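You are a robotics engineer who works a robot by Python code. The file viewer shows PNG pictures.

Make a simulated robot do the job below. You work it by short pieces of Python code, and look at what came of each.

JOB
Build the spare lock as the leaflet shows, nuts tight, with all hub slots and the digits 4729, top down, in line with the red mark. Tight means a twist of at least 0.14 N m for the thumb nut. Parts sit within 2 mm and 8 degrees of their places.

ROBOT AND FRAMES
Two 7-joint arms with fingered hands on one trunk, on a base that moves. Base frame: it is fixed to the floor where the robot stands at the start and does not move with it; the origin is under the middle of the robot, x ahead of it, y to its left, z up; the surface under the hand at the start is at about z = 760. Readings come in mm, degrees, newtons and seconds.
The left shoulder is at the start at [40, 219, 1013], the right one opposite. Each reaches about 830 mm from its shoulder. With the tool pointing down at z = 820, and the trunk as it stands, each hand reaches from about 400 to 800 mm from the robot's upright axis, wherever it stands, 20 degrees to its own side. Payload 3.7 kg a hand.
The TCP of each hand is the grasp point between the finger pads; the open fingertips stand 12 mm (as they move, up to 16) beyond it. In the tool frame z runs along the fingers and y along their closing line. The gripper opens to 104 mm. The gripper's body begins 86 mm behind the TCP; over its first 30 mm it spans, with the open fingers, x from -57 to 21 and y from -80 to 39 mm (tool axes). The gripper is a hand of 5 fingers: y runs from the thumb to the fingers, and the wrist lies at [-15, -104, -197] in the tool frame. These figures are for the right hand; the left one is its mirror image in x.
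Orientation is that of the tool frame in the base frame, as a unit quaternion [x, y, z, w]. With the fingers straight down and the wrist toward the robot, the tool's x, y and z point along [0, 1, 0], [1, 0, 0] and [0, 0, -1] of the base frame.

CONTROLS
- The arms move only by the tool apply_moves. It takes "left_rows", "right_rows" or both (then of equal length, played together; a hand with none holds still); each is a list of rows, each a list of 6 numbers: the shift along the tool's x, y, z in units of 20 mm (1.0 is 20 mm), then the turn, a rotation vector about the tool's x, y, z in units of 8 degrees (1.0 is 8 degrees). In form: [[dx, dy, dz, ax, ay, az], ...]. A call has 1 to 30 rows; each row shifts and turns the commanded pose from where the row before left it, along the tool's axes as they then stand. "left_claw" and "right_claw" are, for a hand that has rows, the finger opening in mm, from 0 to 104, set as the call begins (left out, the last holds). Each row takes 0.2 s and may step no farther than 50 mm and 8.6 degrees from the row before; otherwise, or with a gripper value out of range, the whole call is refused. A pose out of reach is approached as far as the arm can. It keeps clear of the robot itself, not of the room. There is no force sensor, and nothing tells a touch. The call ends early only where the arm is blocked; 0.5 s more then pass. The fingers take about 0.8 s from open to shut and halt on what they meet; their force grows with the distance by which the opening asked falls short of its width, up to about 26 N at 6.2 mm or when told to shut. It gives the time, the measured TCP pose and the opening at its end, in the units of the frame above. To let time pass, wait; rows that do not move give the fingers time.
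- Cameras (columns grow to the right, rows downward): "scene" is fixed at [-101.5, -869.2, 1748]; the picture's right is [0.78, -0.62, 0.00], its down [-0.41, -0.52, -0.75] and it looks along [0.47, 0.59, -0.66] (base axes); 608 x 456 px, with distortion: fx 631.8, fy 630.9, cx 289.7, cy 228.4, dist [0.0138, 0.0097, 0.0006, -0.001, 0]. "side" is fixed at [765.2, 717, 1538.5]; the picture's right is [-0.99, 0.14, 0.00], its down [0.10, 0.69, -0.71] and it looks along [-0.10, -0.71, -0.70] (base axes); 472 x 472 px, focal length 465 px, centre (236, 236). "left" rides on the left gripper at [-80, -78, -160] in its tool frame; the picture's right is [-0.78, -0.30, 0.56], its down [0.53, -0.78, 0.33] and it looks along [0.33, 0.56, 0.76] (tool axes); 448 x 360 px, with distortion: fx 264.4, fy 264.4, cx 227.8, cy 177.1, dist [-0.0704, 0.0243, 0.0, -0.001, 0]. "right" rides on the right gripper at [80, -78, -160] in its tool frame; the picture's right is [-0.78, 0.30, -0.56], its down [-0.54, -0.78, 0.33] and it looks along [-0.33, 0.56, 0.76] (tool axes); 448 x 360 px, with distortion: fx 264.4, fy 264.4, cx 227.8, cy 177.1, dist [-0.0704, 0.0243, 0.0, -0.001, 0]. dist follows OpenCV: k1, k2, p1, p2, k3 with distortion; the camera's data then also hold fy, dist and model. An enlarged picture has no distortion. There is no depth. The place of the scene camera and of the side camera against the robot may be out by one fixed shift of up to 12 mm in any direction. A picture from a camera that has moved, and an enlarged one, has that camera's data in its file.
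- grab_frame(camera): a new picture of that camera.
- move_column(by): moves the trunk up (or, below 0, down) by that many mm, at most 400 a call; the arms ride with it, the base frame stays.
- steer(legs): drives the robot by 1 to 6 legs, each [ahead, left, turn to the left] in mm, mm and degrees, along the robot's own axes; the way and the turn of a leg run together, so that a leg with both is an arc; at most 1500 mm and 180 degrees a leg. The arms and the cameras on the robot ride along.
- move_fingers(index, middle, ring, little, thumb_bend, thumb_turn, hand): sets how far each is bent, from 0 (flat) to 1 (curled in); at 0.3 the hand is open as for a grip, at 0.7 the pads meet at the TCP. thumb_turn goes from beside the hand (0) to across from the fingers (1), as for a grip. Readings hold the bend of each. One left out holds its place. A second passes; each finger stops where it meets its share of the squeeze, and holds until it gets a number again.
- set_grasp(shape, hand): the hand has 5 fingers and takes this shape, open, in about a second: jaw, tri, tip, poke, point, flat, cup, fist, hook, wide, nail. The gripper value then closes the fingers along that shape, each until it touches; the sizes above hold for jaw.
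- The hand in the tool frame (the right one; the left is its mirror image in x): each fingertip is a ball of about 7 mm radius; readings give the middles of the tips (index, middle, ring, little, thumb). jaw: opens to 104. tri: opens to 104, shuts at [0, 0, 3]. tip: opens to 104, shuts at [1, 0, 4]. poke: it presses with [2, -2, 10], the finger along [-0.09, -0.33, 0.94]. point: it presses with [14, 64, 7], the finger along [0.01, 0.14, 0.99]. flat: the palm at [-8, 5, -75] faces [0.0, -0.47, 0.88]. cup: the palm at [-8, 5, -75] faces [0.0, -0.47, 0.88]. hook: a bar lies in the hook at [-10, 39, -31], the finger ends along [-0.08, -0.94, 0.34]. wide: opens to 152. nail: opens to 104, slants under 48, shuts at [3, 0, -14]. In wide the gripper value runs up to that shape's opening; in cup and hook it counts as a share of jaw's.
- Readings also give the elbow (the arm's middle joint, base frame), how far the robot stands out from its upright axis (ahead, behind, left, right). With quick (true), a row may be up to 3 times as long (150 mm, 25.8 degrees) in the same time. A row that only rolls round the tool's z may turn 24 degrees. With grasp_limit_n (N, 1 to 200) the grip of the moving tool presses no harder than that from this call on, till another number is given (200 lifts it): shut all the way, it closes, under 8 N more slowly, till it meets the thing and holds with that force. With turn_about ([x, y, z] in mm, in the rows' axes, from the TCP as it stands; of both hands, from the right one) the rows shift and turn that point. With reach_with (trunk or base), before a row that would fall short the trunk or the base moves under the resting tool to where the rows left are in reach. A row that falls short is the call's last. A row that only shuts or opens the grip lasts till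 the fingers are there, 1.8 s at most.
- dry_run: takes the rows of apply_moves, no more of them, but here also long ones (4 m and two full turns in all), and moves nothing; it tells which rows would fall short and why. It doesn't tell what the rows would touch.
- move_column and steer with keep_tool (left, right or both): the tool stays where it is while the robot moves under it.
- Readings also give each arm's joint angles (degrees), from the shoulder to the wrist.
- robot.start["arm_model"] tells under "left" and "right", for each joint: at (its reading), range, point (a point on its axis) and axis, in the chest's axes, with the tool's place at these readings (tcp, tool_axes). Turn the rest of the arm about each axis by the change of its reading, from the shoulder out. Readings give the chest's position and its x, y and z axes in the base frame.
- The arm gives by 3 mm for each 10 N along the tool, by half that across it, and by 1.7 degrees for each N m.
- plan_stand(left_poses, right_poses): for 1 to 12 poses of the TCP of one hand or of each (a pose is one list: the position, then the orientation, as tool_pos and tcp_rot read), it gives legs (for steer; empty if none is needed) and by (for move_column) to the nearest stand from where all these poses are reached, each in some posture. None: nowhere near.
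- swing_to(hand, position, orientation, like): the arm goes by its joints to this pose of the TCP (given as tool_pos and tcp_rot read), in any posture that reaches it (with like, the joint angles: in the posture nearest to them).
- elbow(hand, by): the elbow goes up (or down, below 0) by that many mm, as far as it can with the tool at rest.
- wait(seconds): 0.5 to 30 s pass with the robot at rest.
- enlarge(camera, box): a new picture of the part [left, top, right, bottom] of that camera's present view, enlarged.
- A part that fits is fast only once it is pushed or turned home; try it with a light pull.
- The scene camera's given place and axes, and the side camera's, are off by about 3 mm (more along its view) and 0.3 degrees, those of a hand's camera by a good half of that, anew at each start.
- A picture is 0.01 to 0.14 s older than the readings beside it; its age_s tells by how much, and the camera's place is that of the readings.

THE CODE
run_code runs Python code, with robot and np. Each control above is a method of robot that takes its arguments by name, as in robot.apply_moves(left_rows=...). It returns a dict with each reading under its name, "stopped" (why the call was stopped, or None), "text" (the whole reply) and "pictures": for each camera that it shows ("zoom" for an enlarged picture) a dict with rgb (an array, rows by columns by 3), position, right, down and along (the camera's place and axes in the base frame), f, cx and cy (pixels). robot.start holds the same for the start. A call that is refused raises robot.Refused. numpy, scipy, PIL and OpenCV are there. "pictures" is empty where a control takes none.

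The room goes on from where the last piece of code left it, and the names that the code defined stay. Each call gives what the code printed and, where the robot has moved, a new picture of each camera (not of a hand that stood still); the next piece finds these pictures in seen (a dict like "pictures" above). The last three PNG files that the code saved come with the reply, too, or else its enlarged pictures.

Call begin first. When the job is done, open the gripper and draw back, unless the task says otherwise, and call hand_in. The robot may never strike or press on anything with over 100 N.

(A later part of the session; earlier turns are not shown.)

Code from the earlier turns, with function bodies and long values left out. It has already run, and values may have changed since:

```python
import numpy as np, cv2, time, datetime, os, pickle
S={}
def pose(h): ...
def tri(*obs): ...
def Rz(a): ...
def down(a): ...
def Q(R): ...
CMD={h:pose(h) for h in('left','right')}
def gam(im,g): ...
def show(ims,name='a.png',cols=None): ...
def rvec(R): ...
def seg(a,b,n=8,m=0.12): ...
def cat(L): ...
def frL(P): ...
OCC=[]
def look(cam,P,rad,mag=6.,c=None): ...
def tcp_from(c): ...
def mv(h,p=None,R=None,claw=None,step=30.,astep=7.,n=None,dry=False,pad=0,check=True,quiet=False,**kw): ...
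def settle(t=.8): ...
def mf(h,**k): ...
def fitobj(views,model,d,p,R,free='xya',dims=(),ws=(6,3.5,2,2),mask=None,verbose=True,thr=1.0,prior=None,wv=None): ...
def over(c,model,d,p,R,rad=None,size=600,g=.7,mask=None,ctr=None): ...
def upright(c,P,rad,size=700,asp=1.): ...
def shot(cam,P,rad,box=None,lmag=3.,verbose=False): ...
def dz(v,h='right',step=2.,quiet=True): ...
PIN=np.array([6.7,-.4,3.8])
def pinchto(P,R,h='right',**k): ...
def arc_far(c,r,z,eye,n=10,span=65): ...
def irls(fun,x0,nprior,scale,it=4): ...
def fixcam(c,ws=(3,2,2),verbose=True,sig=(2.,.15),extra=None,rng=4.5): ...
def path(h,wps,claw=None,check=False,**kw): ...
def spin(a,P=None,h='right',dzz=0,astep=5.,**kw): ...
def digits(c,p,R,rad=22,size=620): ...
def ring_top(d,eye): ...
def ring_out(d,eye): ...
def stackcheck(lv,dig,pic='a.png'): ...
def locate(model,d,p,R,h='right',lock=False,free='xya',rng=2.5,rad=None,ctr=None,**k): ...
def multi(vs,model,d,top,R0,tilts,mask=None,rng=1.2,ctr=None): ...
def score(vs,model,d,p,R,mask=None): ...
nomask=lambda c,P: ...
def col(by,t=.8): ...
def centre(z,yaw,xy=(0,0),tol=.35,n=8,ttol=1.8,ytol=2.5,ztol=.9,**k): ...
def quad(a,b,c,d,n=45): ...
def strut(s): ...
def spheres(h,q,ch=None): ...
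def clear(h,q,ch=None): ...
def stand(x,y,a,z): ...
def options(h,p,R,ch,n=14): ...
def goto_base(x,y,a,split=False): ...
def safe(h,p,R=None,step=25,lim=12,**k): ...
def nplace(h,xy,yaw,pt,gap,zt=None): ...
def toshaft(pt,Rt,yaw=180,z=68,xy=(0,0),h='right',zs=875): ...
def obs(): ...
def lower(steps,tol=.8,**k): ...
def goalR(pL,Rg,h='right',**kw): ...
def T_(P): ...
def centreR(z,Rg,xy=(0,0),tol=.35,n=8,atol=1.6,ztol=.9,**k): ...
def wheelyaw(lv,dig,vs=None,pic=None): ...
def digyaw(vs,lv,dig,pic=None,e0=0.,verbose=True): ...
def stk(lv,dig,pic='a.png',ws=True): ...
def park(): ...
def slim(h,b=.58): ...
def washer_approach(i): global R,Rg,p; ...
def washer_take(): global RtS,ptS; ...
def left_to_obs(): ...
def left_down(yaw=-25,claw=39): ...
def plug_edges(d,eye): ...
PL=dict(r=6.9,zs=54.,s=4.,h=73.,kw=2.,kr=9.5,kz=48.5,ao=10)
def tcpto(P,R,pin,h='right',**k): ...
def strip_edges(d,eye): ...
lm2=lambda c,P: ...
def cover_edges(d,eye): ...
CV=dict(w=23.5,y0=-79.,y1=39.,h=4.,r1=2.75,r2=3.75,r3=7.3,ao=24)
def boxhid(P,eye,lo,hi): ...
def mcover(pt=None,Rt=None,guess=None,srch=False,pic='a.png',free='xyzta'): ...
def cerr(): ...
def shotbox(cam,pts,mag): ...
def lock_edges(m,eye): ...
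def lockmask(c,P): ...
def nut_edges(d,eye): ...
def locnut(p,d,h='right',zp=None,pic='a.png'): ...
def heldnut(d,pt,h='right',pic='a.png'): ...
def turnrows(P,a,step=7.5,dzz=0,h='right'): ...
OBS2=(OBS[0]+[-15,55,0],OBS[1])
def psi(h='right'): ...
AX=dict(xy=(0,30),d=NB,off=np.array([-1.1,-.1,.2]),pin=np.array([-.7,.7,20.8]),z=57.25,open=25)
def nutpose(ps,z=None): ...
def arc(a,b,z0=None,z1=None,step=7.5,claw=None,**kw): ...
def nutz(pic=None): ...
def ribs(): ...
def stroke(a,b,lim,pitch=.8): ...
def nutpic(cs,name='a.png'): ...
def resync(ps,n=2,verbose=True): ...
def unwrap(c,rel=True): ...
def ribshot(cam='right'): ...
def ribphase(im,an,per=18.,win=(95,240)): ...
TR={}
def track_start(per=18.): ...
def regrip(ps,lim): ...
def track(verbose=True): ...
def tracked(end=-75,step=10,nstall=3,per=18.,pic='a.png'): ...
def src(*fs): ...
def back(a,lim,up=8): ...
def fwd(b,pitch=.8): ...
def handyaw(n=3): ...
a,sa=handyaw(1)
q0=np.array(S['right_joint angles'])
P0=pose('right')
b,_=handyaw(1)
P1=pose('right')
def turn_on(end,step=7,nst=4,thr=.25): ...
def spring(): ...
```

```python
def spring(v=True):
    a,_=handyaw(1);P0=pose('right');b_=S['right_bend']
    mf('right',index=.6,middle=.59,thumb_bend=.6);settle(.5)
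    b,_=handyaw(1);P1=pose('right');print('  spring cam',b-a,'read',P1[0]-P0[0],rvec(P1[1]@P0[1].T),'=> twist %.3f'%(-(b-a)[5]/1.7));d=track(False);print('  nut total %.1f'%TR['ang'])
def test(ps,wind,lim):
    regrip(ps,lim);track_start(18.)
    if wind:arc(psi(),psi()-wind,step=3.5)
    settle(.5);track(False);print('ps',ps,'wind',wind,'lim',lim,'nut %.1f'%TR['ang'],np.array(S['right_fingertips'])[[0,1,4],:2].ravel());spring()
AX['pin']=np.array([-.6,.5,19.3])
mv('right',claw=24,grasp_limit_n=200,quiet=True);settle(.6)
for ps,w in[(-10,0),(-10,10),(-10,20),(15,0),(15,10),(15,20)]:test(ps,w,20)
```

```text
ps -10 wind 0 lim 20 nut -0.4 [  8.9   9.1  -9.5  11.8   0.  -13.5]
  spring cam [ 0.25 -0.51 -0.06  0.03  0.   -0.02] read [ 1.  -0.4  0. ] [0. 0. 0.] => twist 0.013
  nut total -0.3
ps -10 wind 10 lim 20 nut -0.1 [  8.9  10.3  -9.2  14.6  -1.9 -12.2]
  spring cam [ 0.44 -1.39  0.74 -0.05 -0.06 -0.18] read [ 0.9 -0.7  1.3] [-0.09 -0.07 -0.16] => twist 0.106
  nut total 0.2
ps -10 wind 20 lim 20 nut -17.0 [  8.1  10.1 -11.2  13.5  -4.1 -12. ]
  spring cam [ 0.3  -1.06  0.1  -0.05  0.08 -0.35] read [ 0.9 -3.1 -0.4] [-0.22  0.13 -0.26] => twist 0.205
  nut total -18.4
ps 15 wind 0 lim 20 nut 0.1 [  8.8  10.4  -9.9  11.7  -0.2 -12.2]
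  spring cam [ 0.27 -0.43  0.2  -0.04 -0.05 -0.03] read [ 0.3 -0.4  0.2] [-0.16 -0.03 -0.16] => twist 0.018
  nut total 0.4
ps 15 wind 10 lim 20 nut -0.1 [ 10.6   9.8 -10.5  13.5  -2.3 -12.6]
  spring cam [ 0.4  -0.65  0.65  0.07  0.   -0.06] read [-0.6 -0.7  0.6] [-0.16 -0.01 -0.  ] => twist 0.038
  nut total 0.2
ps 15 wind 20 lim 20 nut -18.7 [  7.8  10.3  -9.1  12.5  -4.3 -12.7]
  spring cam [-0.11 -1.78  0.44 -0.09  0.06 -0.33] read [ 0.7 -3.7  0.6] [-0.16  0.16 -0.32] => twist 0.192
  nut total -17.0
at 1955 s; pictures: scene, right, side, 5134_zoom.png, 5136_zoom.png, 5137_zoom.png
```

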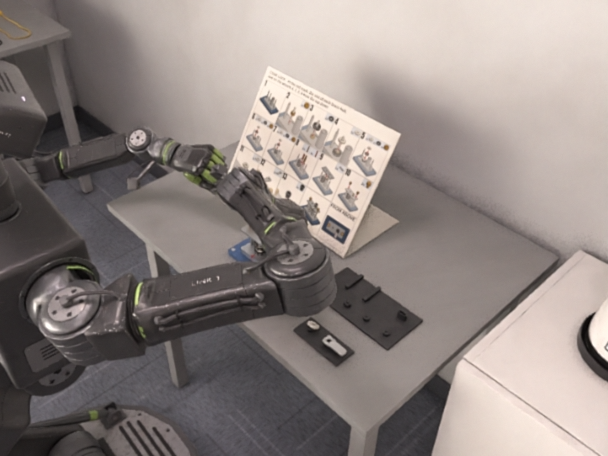

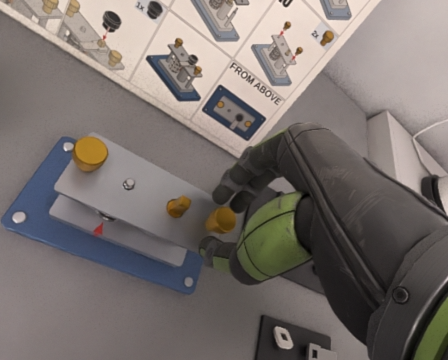

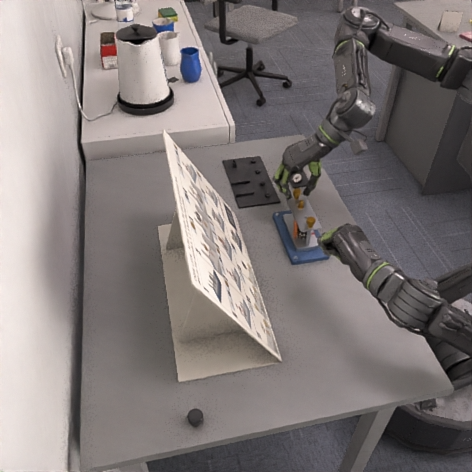

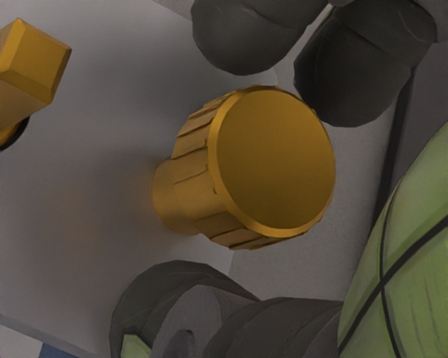

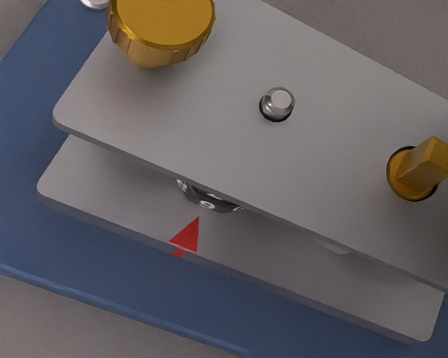

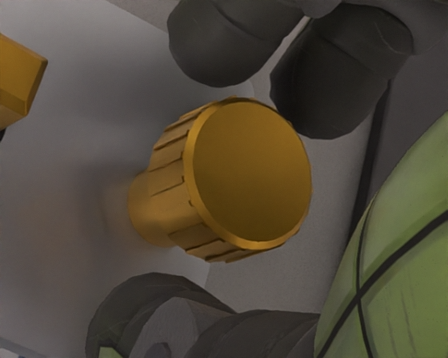

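```python
def test(ps,wind,lim,per=18.):
    regrip(ps,lim);track_start(per);log=[]
    n=int(np.ceil(wind/7))
    for i in range(n):
        arc(psi(),psi()-wind/n,step=3.5);settle(.5);track(False);log.append(round(TR['ang'],1))
    print('ps',ps,'wind',wind,'lim',lim,'nut',log,np.array(S['right_fingertips'])[[0,1,4],:2].ravel());spring()
test(10,20,20)
mv('right',claw=25,grasp_limit_n=200,quiet=True);settle(.5)
dz(30,step=6);OCC.append((0,-70,9.9,66.5,76.6));OCC.append((0,-70,5.6,54,66.5))
mv('left',OBS2[0],OBS2[1],step=15)
AX.update(xy=(0,30),z=54.15,off=np.array([-1.1,-.1,.2]),open=25)
p_,R_=nutpose(40,54.15+30);mv('right',p_,R_,step=15);p_,R_=nutpose(40,54.15+12);mv('right',p_,R_,step=5);settle(.8)
c=shot('right',frL([0,30,66]),6);tp,tR=tcp_from(c);print(tp-CMD['right'][0]);AX['off']=tp-CMD['right'][0]
p_,R_=nutpose(40,54.15);mv('right',p_,R_,step=3);resync(40,3)
```

```text
ps 10 wind 20 lim 20 nut [np.float64(-0.1), np.float64(0.3), np.float64(-0.7)] [  8.7  11.3 -10.   12.2  -3.  -11.6]
  spring cam [ 0.59 -1.95 -0.07 -0.15 -0.   -0.48] read [-0.1 -2.7 -1. ] [-0.16  0.01 -0.57] => twist 0.280
  nut total 0.1
left at [489.7 163.1 884.9] err [-4.46 -0.22  2.88] ang [-0.07  0.04 -0.18] w 0.0 q [ 26  55 -22 109 123 -41 -82]
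right at [491.8   1.8 884.8] err [-1.23 -1.13 -1.88] ang [-0.09 -0.21 -0.08] w 23.2 q [104  30 -97 104  81 -56  36]
right at [491.1   0.6 867. ] err [-1.93 -2.33 -1.68] ang [-0.15 -0.06 -0.08] w 23.2 q [102  30 -98 104  79 -55  37]
[-1.61 -2.27 -1.77]
right at [492.1   2.3 857.7] err [-1.44 -2.8  -0.96] ang [-0.09 -0.21 -0.08] w 23.2 q [102  30 -98 104  77 -54  37]
resync [-0.46  0.46 -1.06] [ 0.22 -0.    0.01]
resync [ 0.07 -0.1   0.02] [ 0.05 -0.03 -0.07]
at 1979 s; pictures: scene, right, left, side, 5209_zoom.png, 5210_zoom.png, 5211_zoom.png
```

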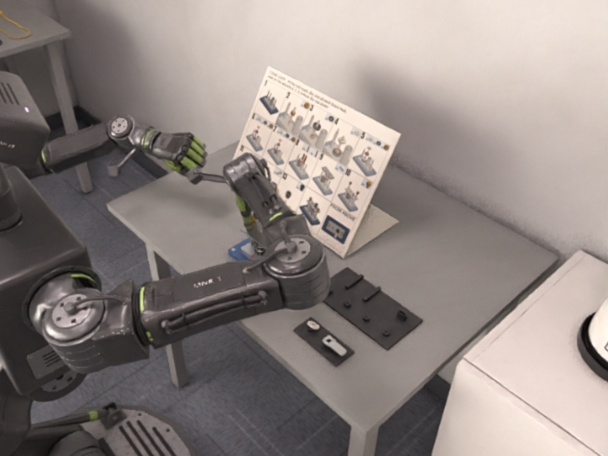

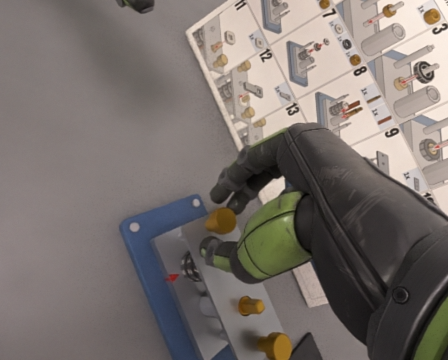

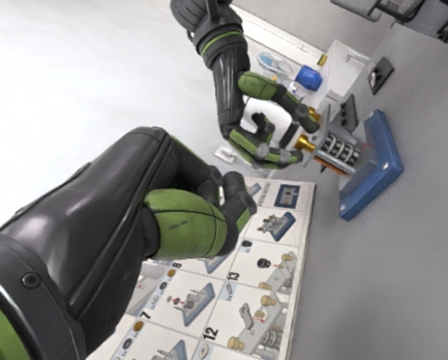

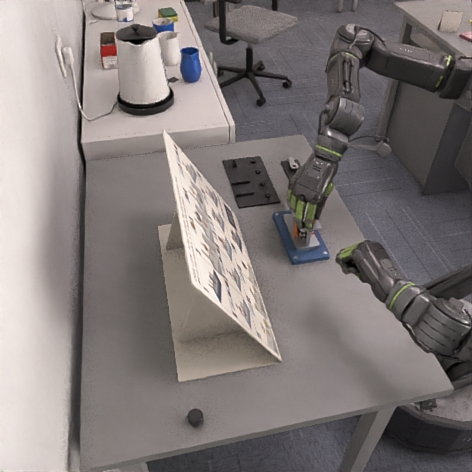

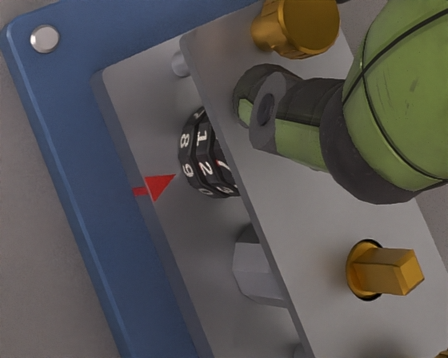

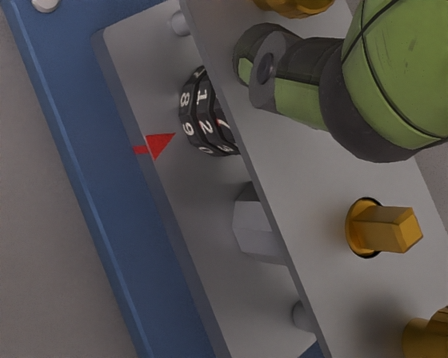

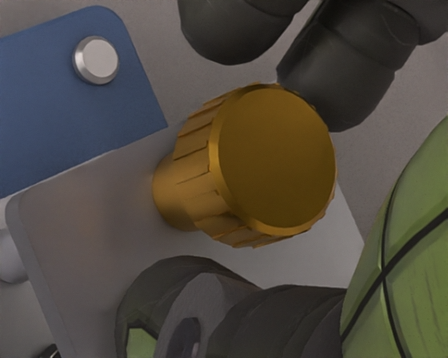

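```python
test(40,20,20);test(0,21,20)
show([gam(u,.6) for u in TR['ims']],'a.png',cols=2)
```

```text
ps 40 wind 20 lim 20 nut [np.float64(-0.2), np.float64(-0.7), np.float64(-1.2)] [  9.2   8.5 -10.   12.2  -3.1 -12.9]
  spring cam [ 0.32 -1.15  0.26 -0.06  0.05 -0.26] read [ 1.2 -1.5  0.2] [0. 0. 0.] => twist 0.152
  nut total -0.7
ps 0 wind 21 lim 20 nut [np.float64(-0.3), np.float64(-0.7), np.float64(-1.5)] [  9.    9.3  -7.4  12.7  -1.5 -12.8]
  spring cam [ 0.17 -0.81  0.97 -0.1  -0.07 -0.2 ] read [-0.3  0.3  0.7] [-0.   -0.   -0.41] => twist 0.121
  nut total -0.0
at 1999 s; pictures: scene, right, side, a.png
```

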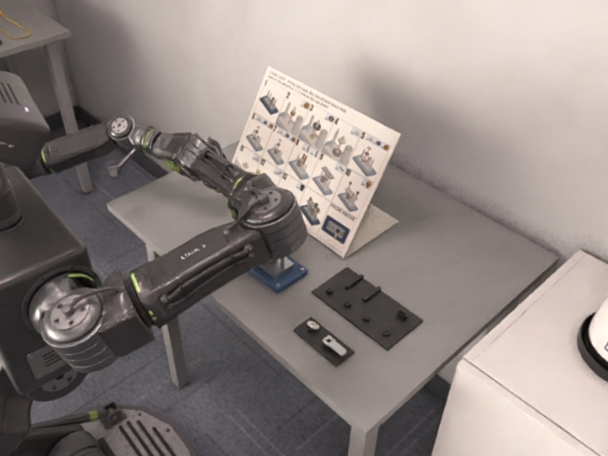

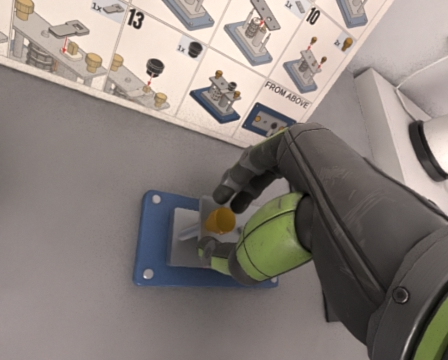

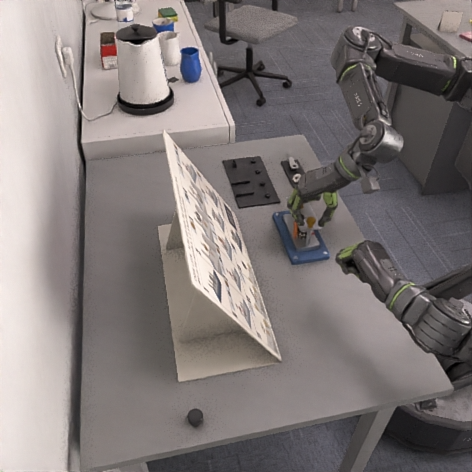

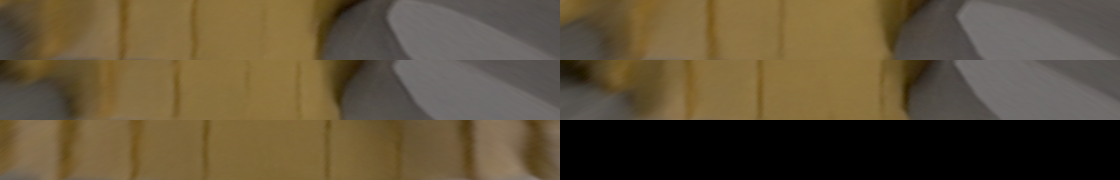

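```python
test(30,27,20);test(60,27,20)
show([gam(u,.6) for u in TR['ims']],'a.png',cols=2)
```

```text
ps 30 wind 27 lim 20 nut [np.float64(-0.2), np.float64(-1.0), np.float64(-1.7), np.float64(-6.9)] [ 10.8  10.2  -9.3  13.   -1.2 -12.4]
  spring cam [ 0.07  0.23 -0.08 -0.06  0.06 -0.29] read [0.  0.2 0.1] [ 0.08  0.09 -0.32] => twist 0.173
  nut total -6.0
ps 60 wind 27 lim 20 nut [np.float64(-0.8), np.float64(-0.8), np.float64(-0.4), np.float64(-3.4)] [  9.3   7.7  -9.8  13.6  -2.  -12.4]
  spring cam [ 1.29 -1.69  0.84 -0.2  -0.04 -0.4 ] read [ 0.9 -3.6  0.8] [-0.15 -0.05 -0.36] => twist 0.237
  nut total -2.4
at 2028 s; pictures: scene, right, side, a.png
```

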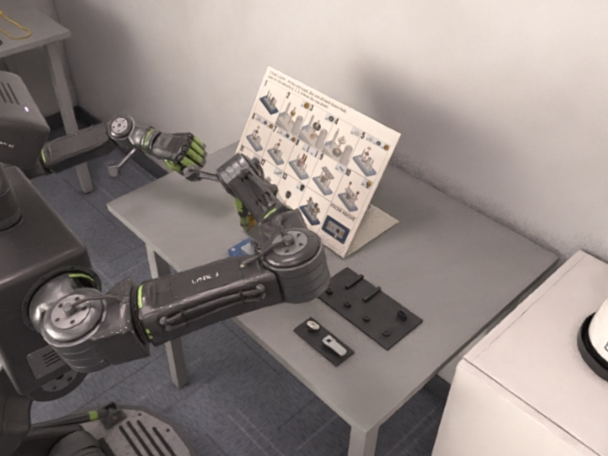

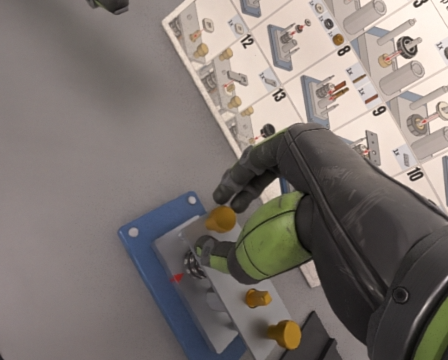

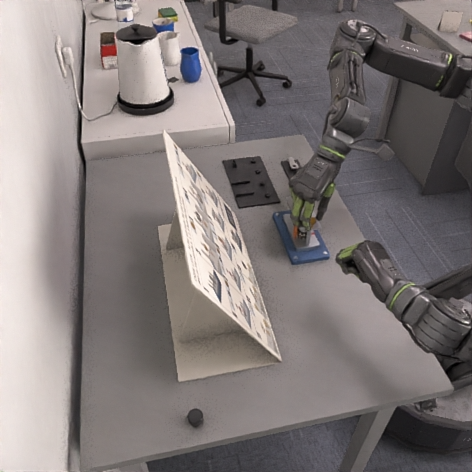

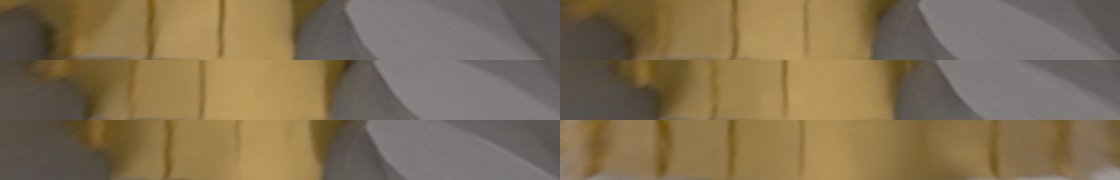

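```python
test(30,28,20);test(45,28,20)
mv('right',claw=25,grasp_limit_n=200,quiet=True);settle(.5);print(nutz())
dz(45,step=8);settle(.5)
from PIL import Image
im=Image.open('leaf.png');print(im.size);im.save('b.png')
```

```text
ps 30 wind 28 lim 20 nut [np.float64(-0.8), np.float64(-0.7), np.float64(-1.4), np.float64(-3.9)] [  8.7  10.   -7.   14.4  -2.5 -12.9]
  spring cam [ 1.13 -1.63  0.34 -0.19  0.09 -0.39] read [ 1.5 -1.1  0.7] [-0.32 -0.02 -0.49] => twist 0.229
  nut total -3.5
ps 45 wind 28 lim 20 nut [np.float64(-1.2), np.float64(0.4), np.float64(-0.4), np.float64(-2.8)] [  8.5  10.3  -9.1  12.3  -3.  -12. ]
  spring cam [ 0.53 -0.41  0.35 -0.11 -0.02 -0.46] read [-1.4 -0.5  0.7] [ 0.06  0.09 -0.41] => twist 0.270
  nut total -2.7
54.14999999999997
(1500, 1060)
at 2057 s; pictures: scene, right, side, b.png
```

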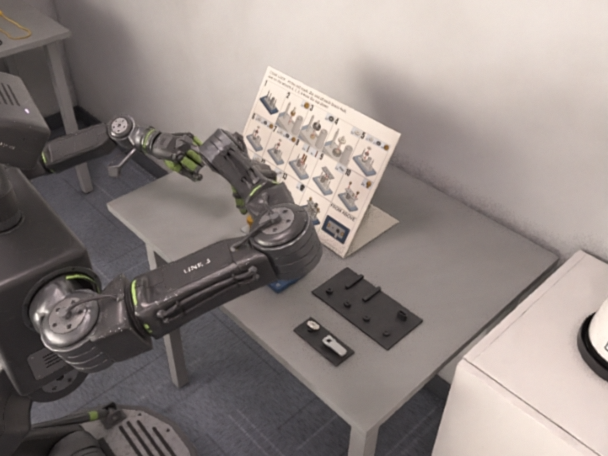

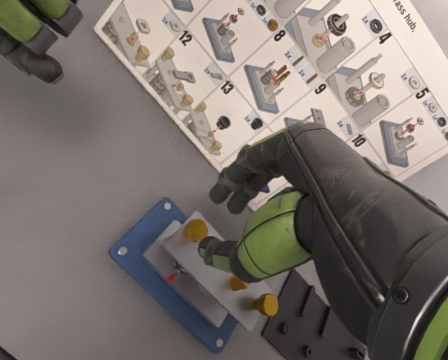

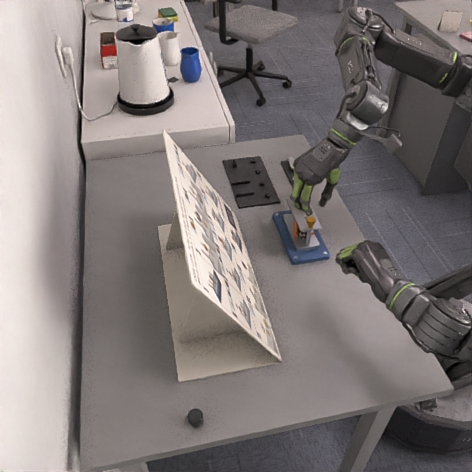

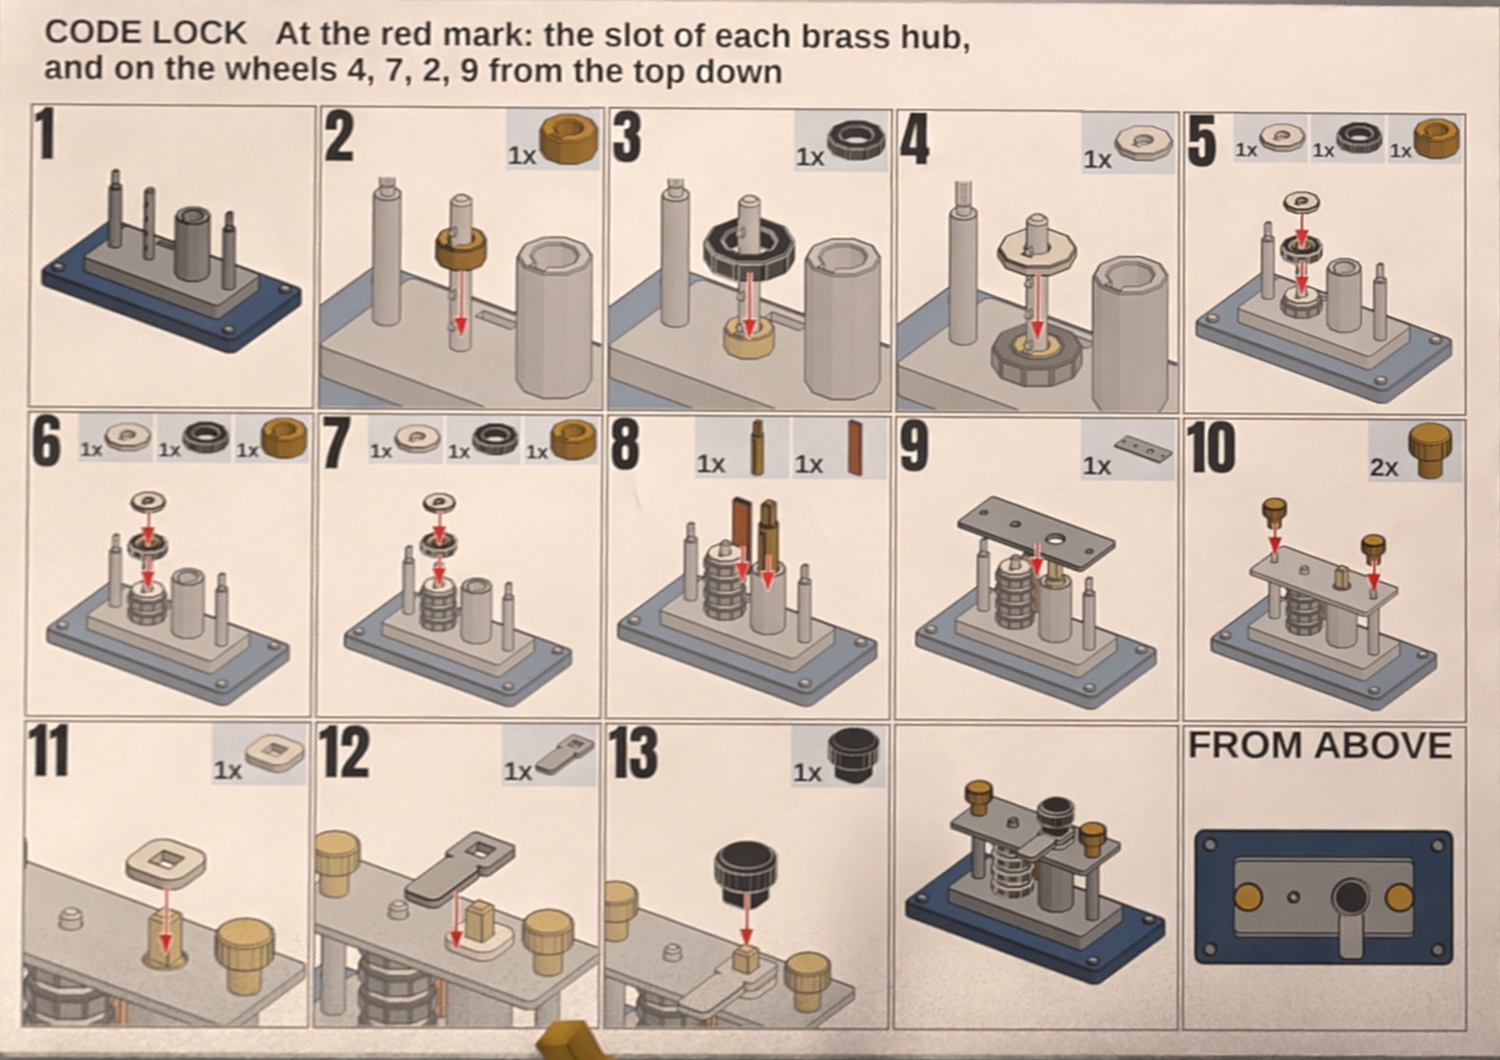

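```python
im.crop((20,720,900,1030)).resize((1760,620),Image.LANCZOS).save('b.png')
mv('right',[470,-60,930],down(30),step=25,quiet=True)
mv('right',[470,-255,880],down(30),step=25,quiet=True);mv('right',[470,-255,835],step=15);settle(.8)
W0=np.array([452,-255,775.]);C0=np.array([453,-320,775.])
cw1=look('right',W0,24);cc1=look('right',C0,48,mag=4)
show([upright(cw1,W0,26,700),upright(cc1,C0,50,700)],'a.png')
```

```text
right at [ 469.5 -258.   833.5] err [-0.5 -3.  -1.5] ang [0.06 0.1  0.25] w 23.7 q [ 104   72 -105  116   83  -51   17]
at 2063 s; pictures: scene, right, side, b.png, a.png
```

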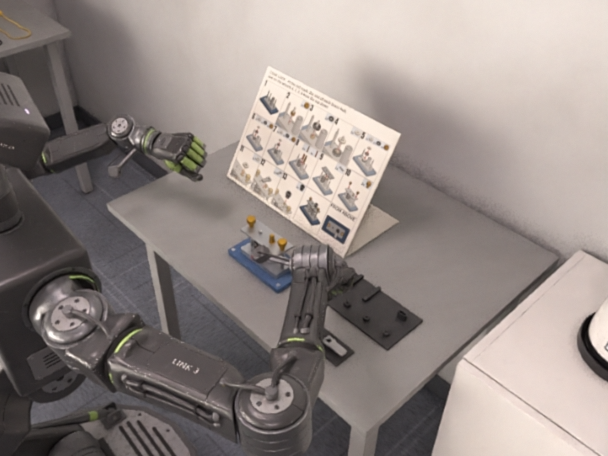

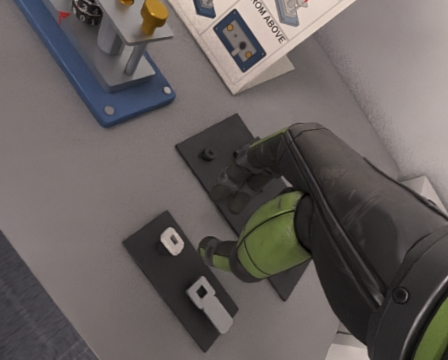

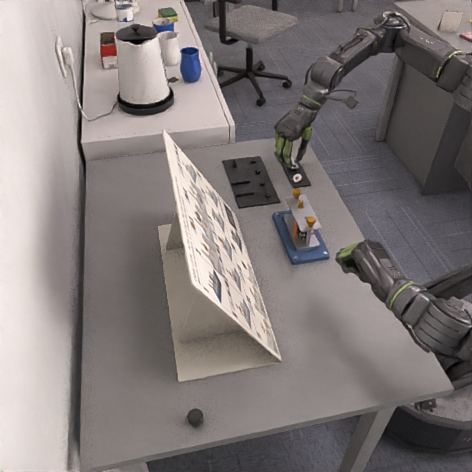

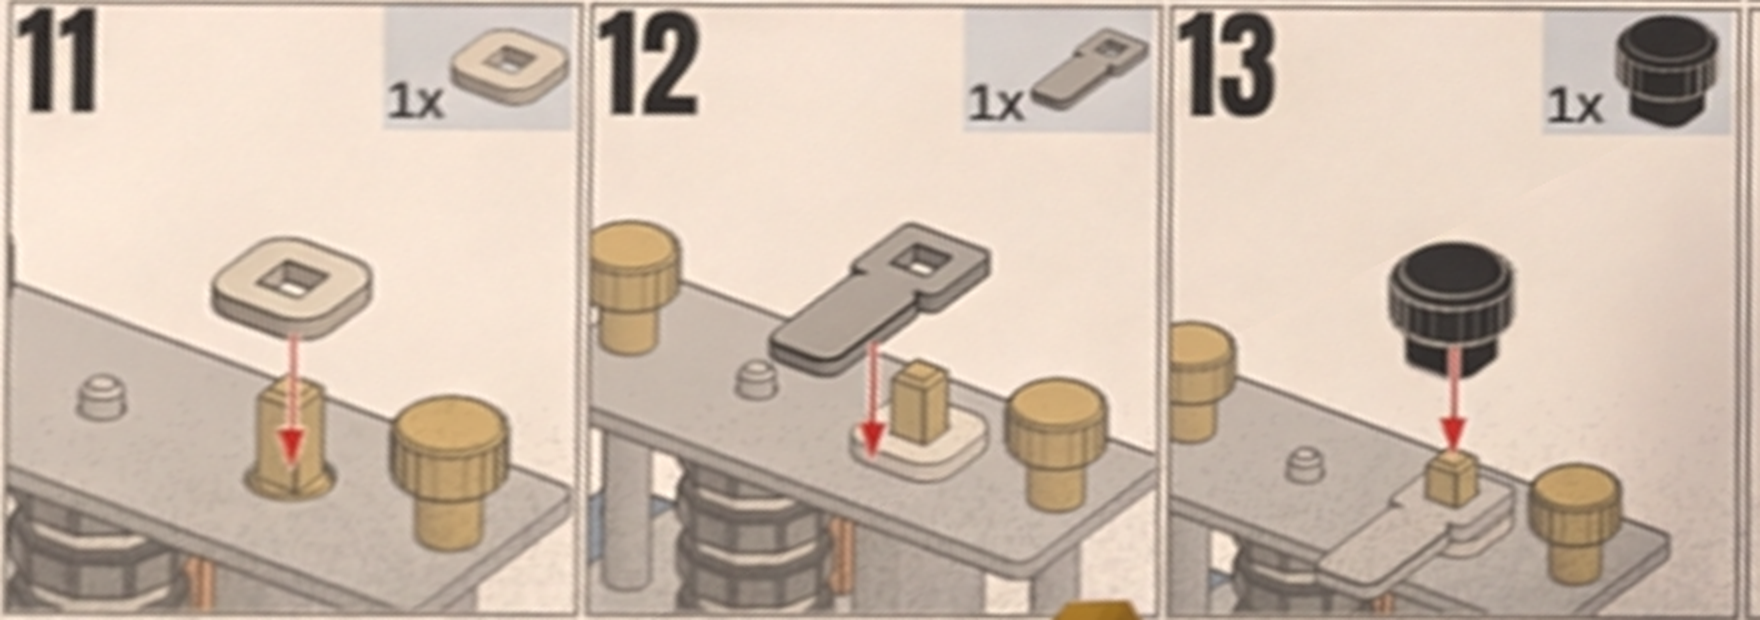

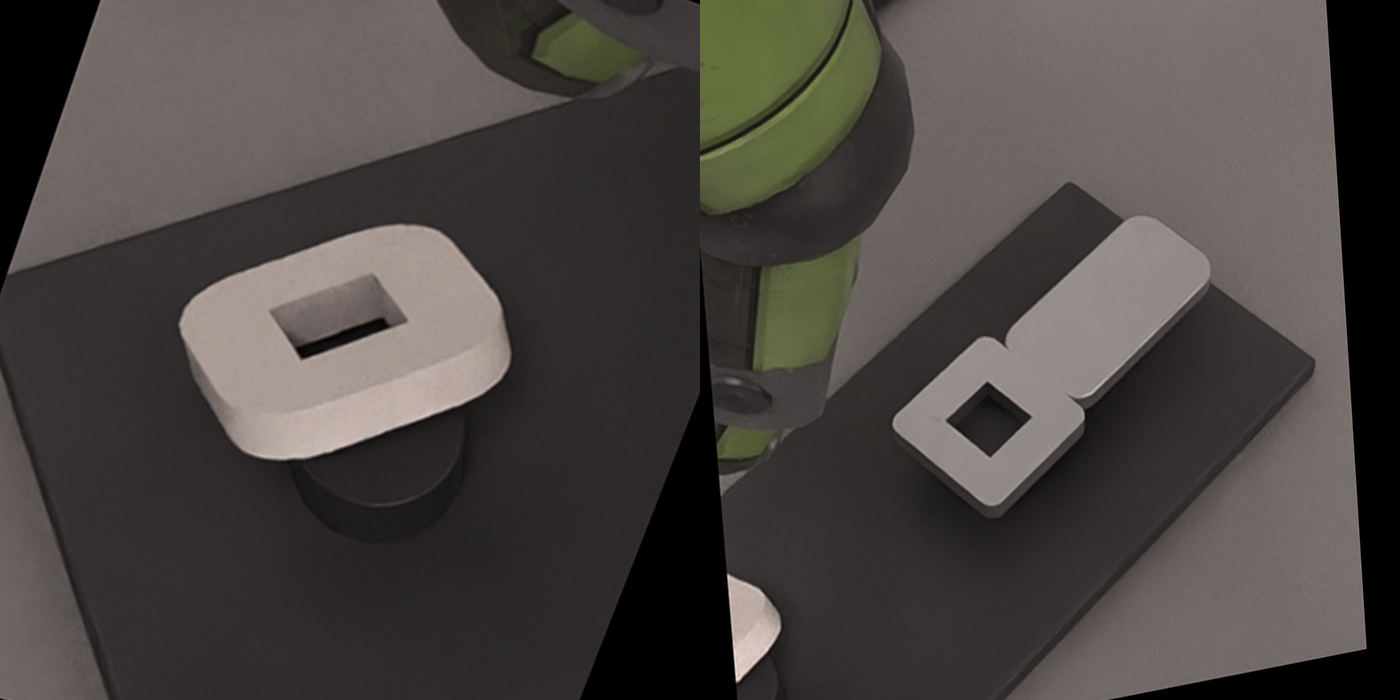

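```python
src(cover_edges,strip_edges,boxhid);print(CV,PL,PIN)
VW=[cw1];VC=[cc1]
for yw,pp in[(100,[460,-275,835]),(-35,[465,-275,835])]:
    mv('right',pp,down(yw),step=20,quiet=True);settle(.8)
    VW.append(look('right',W0,24));VC.append(look('right',C0,48,mag=4))
show([upright(c,W0,26,560) for c in VW]+[upright(c,C0,45,560) for c in VC],'a.png',cols=3)
```

```text
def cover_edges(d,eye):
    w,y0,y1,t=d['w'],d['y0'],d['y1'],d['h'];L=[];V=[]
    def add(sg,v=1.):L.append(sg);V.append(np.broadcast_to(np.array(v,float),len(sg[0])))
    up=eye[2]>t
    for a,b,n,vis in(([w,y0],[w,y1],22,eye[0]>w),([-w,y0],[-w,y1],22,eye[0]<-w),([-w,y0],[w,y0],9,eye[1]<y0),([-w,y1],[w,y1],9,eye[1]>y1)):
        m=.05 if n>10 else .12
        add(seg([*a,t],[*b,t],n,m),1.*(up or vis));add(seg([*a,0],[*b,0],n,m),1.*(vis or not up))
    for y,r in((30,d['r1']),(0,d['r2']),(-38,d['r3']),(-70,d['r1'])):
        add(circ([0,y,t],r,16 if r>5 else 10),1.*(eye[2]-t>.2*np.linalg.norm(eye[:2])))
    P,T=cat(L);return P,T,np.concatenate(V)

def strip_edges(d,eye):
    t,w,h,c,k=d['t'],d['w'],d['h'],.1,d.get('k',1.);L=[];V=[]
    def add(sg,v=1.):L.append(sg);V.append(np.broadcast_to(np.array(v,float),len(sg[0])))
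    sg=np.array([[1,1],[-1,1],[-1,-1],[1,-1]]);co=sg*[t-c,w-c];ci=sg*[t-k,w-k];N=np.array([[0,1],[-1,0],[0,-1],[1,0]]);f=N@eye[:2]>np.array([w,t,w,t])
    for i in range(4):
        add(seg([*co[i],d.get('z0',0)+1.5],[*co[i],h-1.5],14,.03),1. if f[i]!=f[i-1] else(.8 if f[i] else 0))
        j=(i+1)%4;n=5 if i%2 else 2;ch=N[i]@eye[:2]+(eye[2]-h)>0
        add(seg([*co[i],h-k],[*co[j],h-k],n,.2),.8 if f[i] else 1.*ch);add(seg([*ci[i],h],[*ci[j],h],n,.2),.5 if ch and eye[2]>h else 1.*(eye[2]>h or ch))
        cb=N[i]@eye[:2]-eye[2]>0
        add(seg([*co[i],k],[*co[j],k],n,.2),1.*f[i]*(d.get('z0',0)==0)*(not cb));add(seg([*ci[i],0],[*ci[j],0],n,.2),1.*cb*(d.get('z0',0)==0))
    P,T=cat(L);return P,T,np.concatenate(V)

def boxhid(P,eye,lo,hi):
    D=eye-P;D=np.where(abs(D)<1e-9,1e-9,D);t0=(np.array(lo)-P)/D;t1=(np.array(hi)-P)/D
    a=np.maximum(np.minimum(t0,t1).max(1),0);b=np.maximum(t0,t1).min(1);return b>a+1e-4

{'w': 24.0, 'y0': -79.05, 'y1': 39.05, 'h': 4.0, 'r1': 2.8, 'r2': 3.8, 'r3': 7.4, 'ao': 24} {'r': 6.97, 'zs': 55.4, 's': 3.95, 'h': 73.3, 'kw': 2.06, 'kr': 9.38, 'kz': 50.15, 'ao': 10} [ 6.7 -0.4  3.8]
at 2072 s; pictures: scene, right, side, a.png
```

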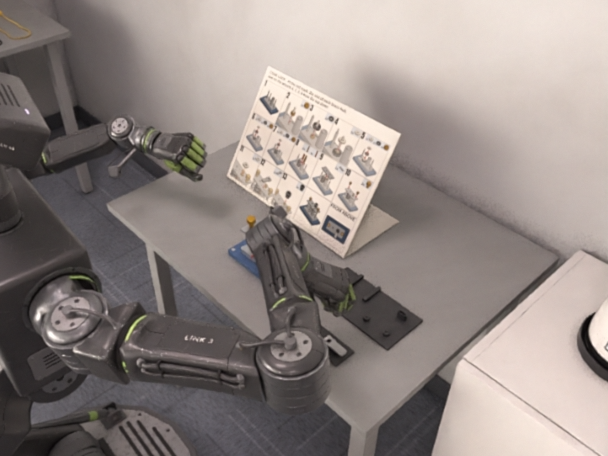

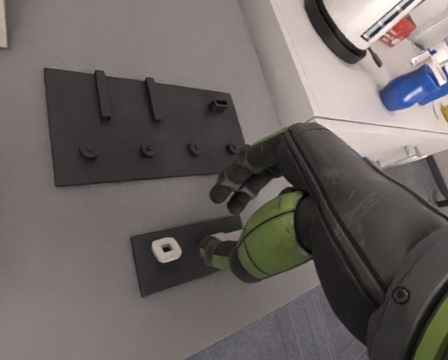

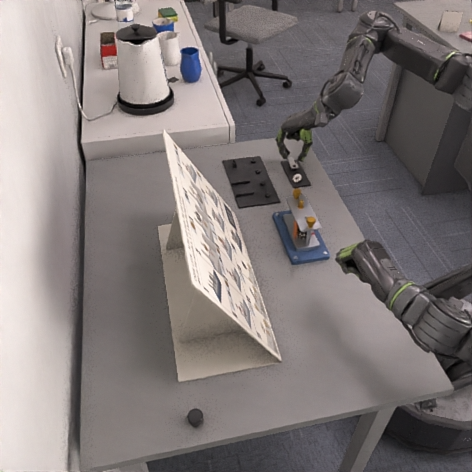

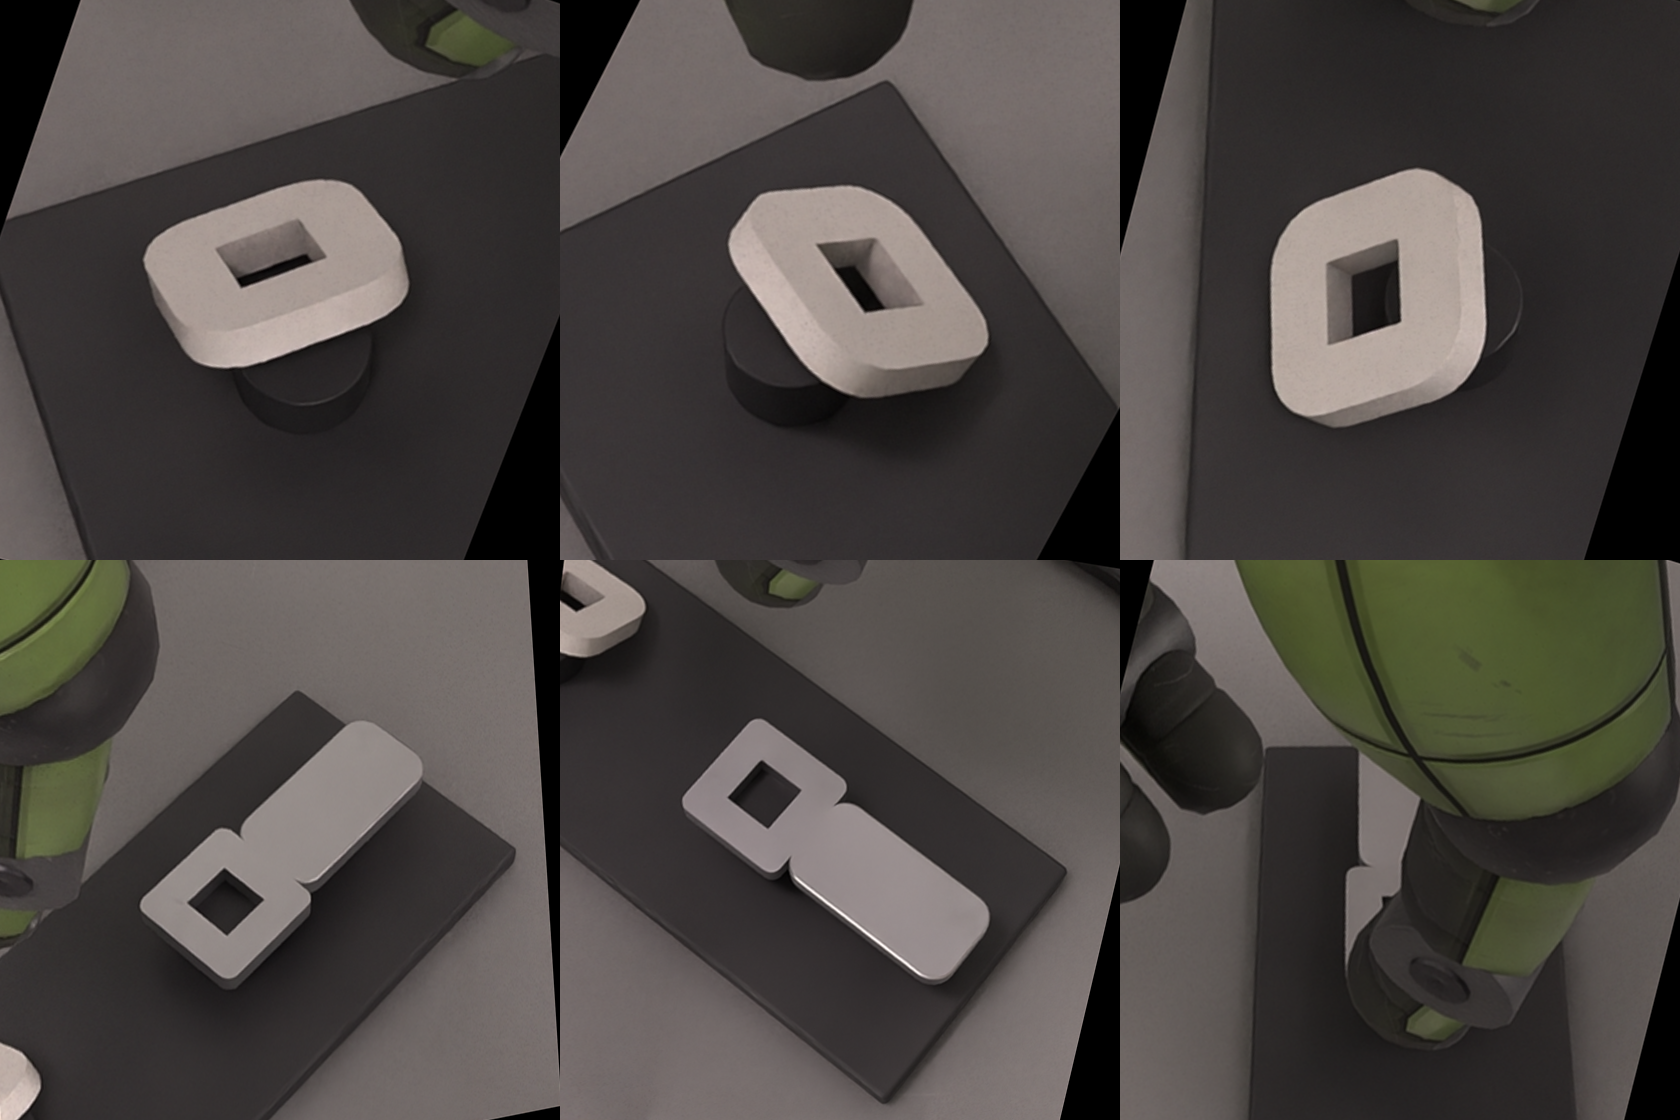

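```python
UW=[upright(c,W0,26,560) for c in VW];UC=[upright(c,C0,45,560) for c in VC]
cw={'++':[(216,249),(315,237),(207,346)],'+-':[(301,219),(363,306),(206,260)],'--':[(326,258),(305,311),(278,238)],'-+':[(241,287),(257,243),(280,323)]}
HW={}
for k,v in cw.items():
    HW[k]=tri(*zip(UW,v));print(k,HW[k])
cc={'++':[(187,344),(203,199)],'+-':[(231,315),(242,229)],'--':[(263,341),(208,268)],'-+':[(229,376),(167,234)]}
for k,v in cc.items():print(k,tri(*zip(UC,v)))
print('end',tri((UC[0],(400,182)),(UC[1],(408,396))))
print('plate corners',tri((UC[0],(297,131)),(UC[1],(506,312))),tri((UC[0],(514,290)),(UC[1],(324,540))))
```

```text
++ (array([ 458.34, -249.94,  770.66]), [0.53, 0.24, 0.38])
+- (array([ 459.26, -258.65,  770.57]), [0.48, 0.31, 0.34])
-- (array([ 452.62, -259.32,  775.52]), [0.37, 0.1, 0.3])
-+ (array([ 451.71, -250.85,  775.63]), [0.47, 0.12, 0.38])
++ (array([ 454.59, -301.28,  775.31]), [0.03, 0.03])
+- (array([ 454.43, -309.77,  775.18]), [0.74, 0.74])
-- (array([ 446.57, -310.21,  775.44]), [0.07, 0.07])
-+ (array([ 445.67, -301.75,  776.56]), [0.27, 0.27])
end (array([ 452.74, -347.68,  774.86]), [0.14, 0.14])
plate corners (array([ 478.17, -348.75,  762.83]), [0.3, 0.3]) (array([ 429.01, -352.11,  763.  ]), [0.32, 0.32])
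at 2072 s; pictures: none, as the robot has not moved
```

```python
def rrect(x0,x1,y0,y1,r,eye,h,n=(5,5),na=3,skip=(),L=None,V=None,z0=0):
    up=eye[2]>h;dn=eye[2]<z0
    def add(sg,v=1.):L.append(sg);V.append(np.broadcast_to(np.array(v,float),len(sg[0])))
    for k,(a,b,N,m) in enumerate((([x1,y0+r],[x1,y1-r],[1,0],n[1]),([x0+r,y1],[x1-r,y1],[0,1],n[0]),([x0,y0+r],[x0,y1-r],[-1,0],n[1]),([x0+r,y0],[x1-r,y0],[0,-1],n[0]))):
        if k in skip:continue
        f=np.dot(N,eye[:2]-a)>0
        add(seg([*a,h],[*b,h],m,.06),(.6 if f else 1.)*up+1.*(f and not up));add(seg([*a,z0],[*b,z0],m,.06),1.*(f or dn))
    if na:
      for k,(cx,cy) in enumerate(((x1-r,y1-r),(x0+r,y1-r),(x0+r,y0+r),(x1-r,y0+r))):
        if 4+k in skip:continue
        an=np.radians(90*k+90*(np.arange(na)+.5)/na);N=np.c_[np.cos(an),np.sin(an)];Q=np.array([cx,cy])+N*(r*.985);T=np.c_[-N[:,1],N[:,0],np.zeros(na)];f=((eye[:2]-Q)*N).sum(1)>0
        add((np.c_[Q,np.full(na,h)],T),np.where(f,.5,1.)*up+1.*(f&(not up)));add((np.c_[Q,np.full(na,z0)],T),1.*(f|dn))
def sqhole(s,eye,h,L,V,n=5):
    def add(sg,v=1.):L.append(sg);V.append(np.broadcast_to(np.array(v,float),len(sg[0])))
    co=np.array([[1,1],[-1,1],[-1,-1],[1,-1]])*s
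    for i in range(4):
        a,b=co[i],co[(i+1)%4]
        add(seg([*a,h],[*b,h],n,.12),1.*(eye[2]-h>.12*np.linalg.norm(eye[:2])))
        sg=seg([*a,0],[*b,0],n,.12);D=eye-sg[0];Q=sg[0]+D*(h/np.maximum(D[:,2],1e-3))[:,None];add(sg,.7*((abs(Q[:,:2])<s-.1).all(1)&(eye[2]>h)&(abs(Q[:,:2]-sg[0][:,:2])@abs((a+b)/2/s)>.5)))
def sqw_edges(d,eye):
    L=[];V=[];a=d['a'];b=d.get('b',a);rrect(-a,a,-b,b,d['r'],eye,d['h'],L=L,V=V);sqhole(d['s'],eye,d['h'],L,V)
    P,T=cat(L);return P,T,np.concatenate(V)
def cam_edges(d,eye):
    L=[];V=[];a=d['a'];rrect(-a,d.get('a1',a),-a,a,d['r'],eye,d['h'],n=(7,7),na=1,skip=(0,),L=L,V=V);sqhole(d['s'],eye,d['h'],L,V)
    rrect(d.get('a1',a),d['l'],-d['w'],d['w'],d['r2'],eye,d['h']-d.get('c',.2),n=(11,4),na=2,skip=(2,5,6),L=L,V=V,z0=d.get('c',.2))
    P,T=cat(L);return P,T,np.concatenate(V)
H={k:v[0] for k,v in HW.items()}
ex=H['++']+H['+-']-H['--']-H['-+'];ex/=np.linalg.norm(ex);ey=H['++']-H['+-']-H['--']+H['-+'];ey-=ex*(ey@ex);ey/=np.linalg.norm(ey);Rw=np.c_[ex,ey,np.cross(ex,ey)]
SW=dict(a=11.,b=11.,r=6.,h=4.,s=4.3,ao=12);pw=sum(H.values())/4-Rw[:,2]*4
pw,Rw,SW=fitobj(VW,sqw_edges,SW,pw,Rw,'xyzta',dims=('a','b','r','h','s'),ws=(14,8,5,3,2))
CM=dict(a=10.,a1=10.,r=2.,h=4.,s=4.3,l=42.,w=8.,r2=4.,ao=25);pc=np.array([450.3,-305.7,771.4]);Rc=Rz(-87)
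pc,Rc,CM=fitobj(VC[:2],cam_edges,CM,pc,Rc,'xyzta',dims=('a','h','s','l','w','r2'),ws=(14,8,5,3,2))
show([over(u,sqw_edges,SW,pw,Rw) for u in UW]+[over(u,cam_edges,CM,pc,Rc) for u in UC[:2]],'a.png',cols=3);print(SW,CM)
```

```text
p [ 453.08 -254.67  769.5 ] yaw 7.4 tilt [33.57  2.7 ] {'a': 11.02, 'b': 11.06, 'r': 5.97, 'h': 4.07, 's': 4.27} med 0.21 n [24, 73, 75] in 0.92 sd [0.03 0.01 0.04 0.17 0.21 0.18 0.05 0.02 0.1  0.04 0.02]
p [ 450.27 -305.8   775.84] yaw -86.0 tilt [-0.45 -0.72] {'a': 10.07, 'h': 0.04, 's': 4.25, 'l': 41.79, 'w': 8.05, 'r2': 4.38} med 0.23 n [75, 75] in 0.67 sd [0.04 0.02 0.18 0.2  0.74 0.1  0.04 0.22 0.02 0.06 0.05 0.24]
{'a': np.float64(11.021071337081317), 'b': np.float64(11.064415098076314), 'r': np.float64(5.970164718882154), 'h': np.float64(4.066053052294201), 's': np.float64(4.269451074508784), 'ao': 12} {'a': np.float64(10.06573137910555), 'a1': 10.0, 'r': 2.0, 'h': np.float64(0.04095867791132218), 's': np.float64(4.25434407430344), 'l': np.float64(41.785143379559635), 'w': np.float64(8.053665507669395), 'r2': np.float64(4.376500601162057), 'ao': 25}
at 2072 s; pictures: a.png
```

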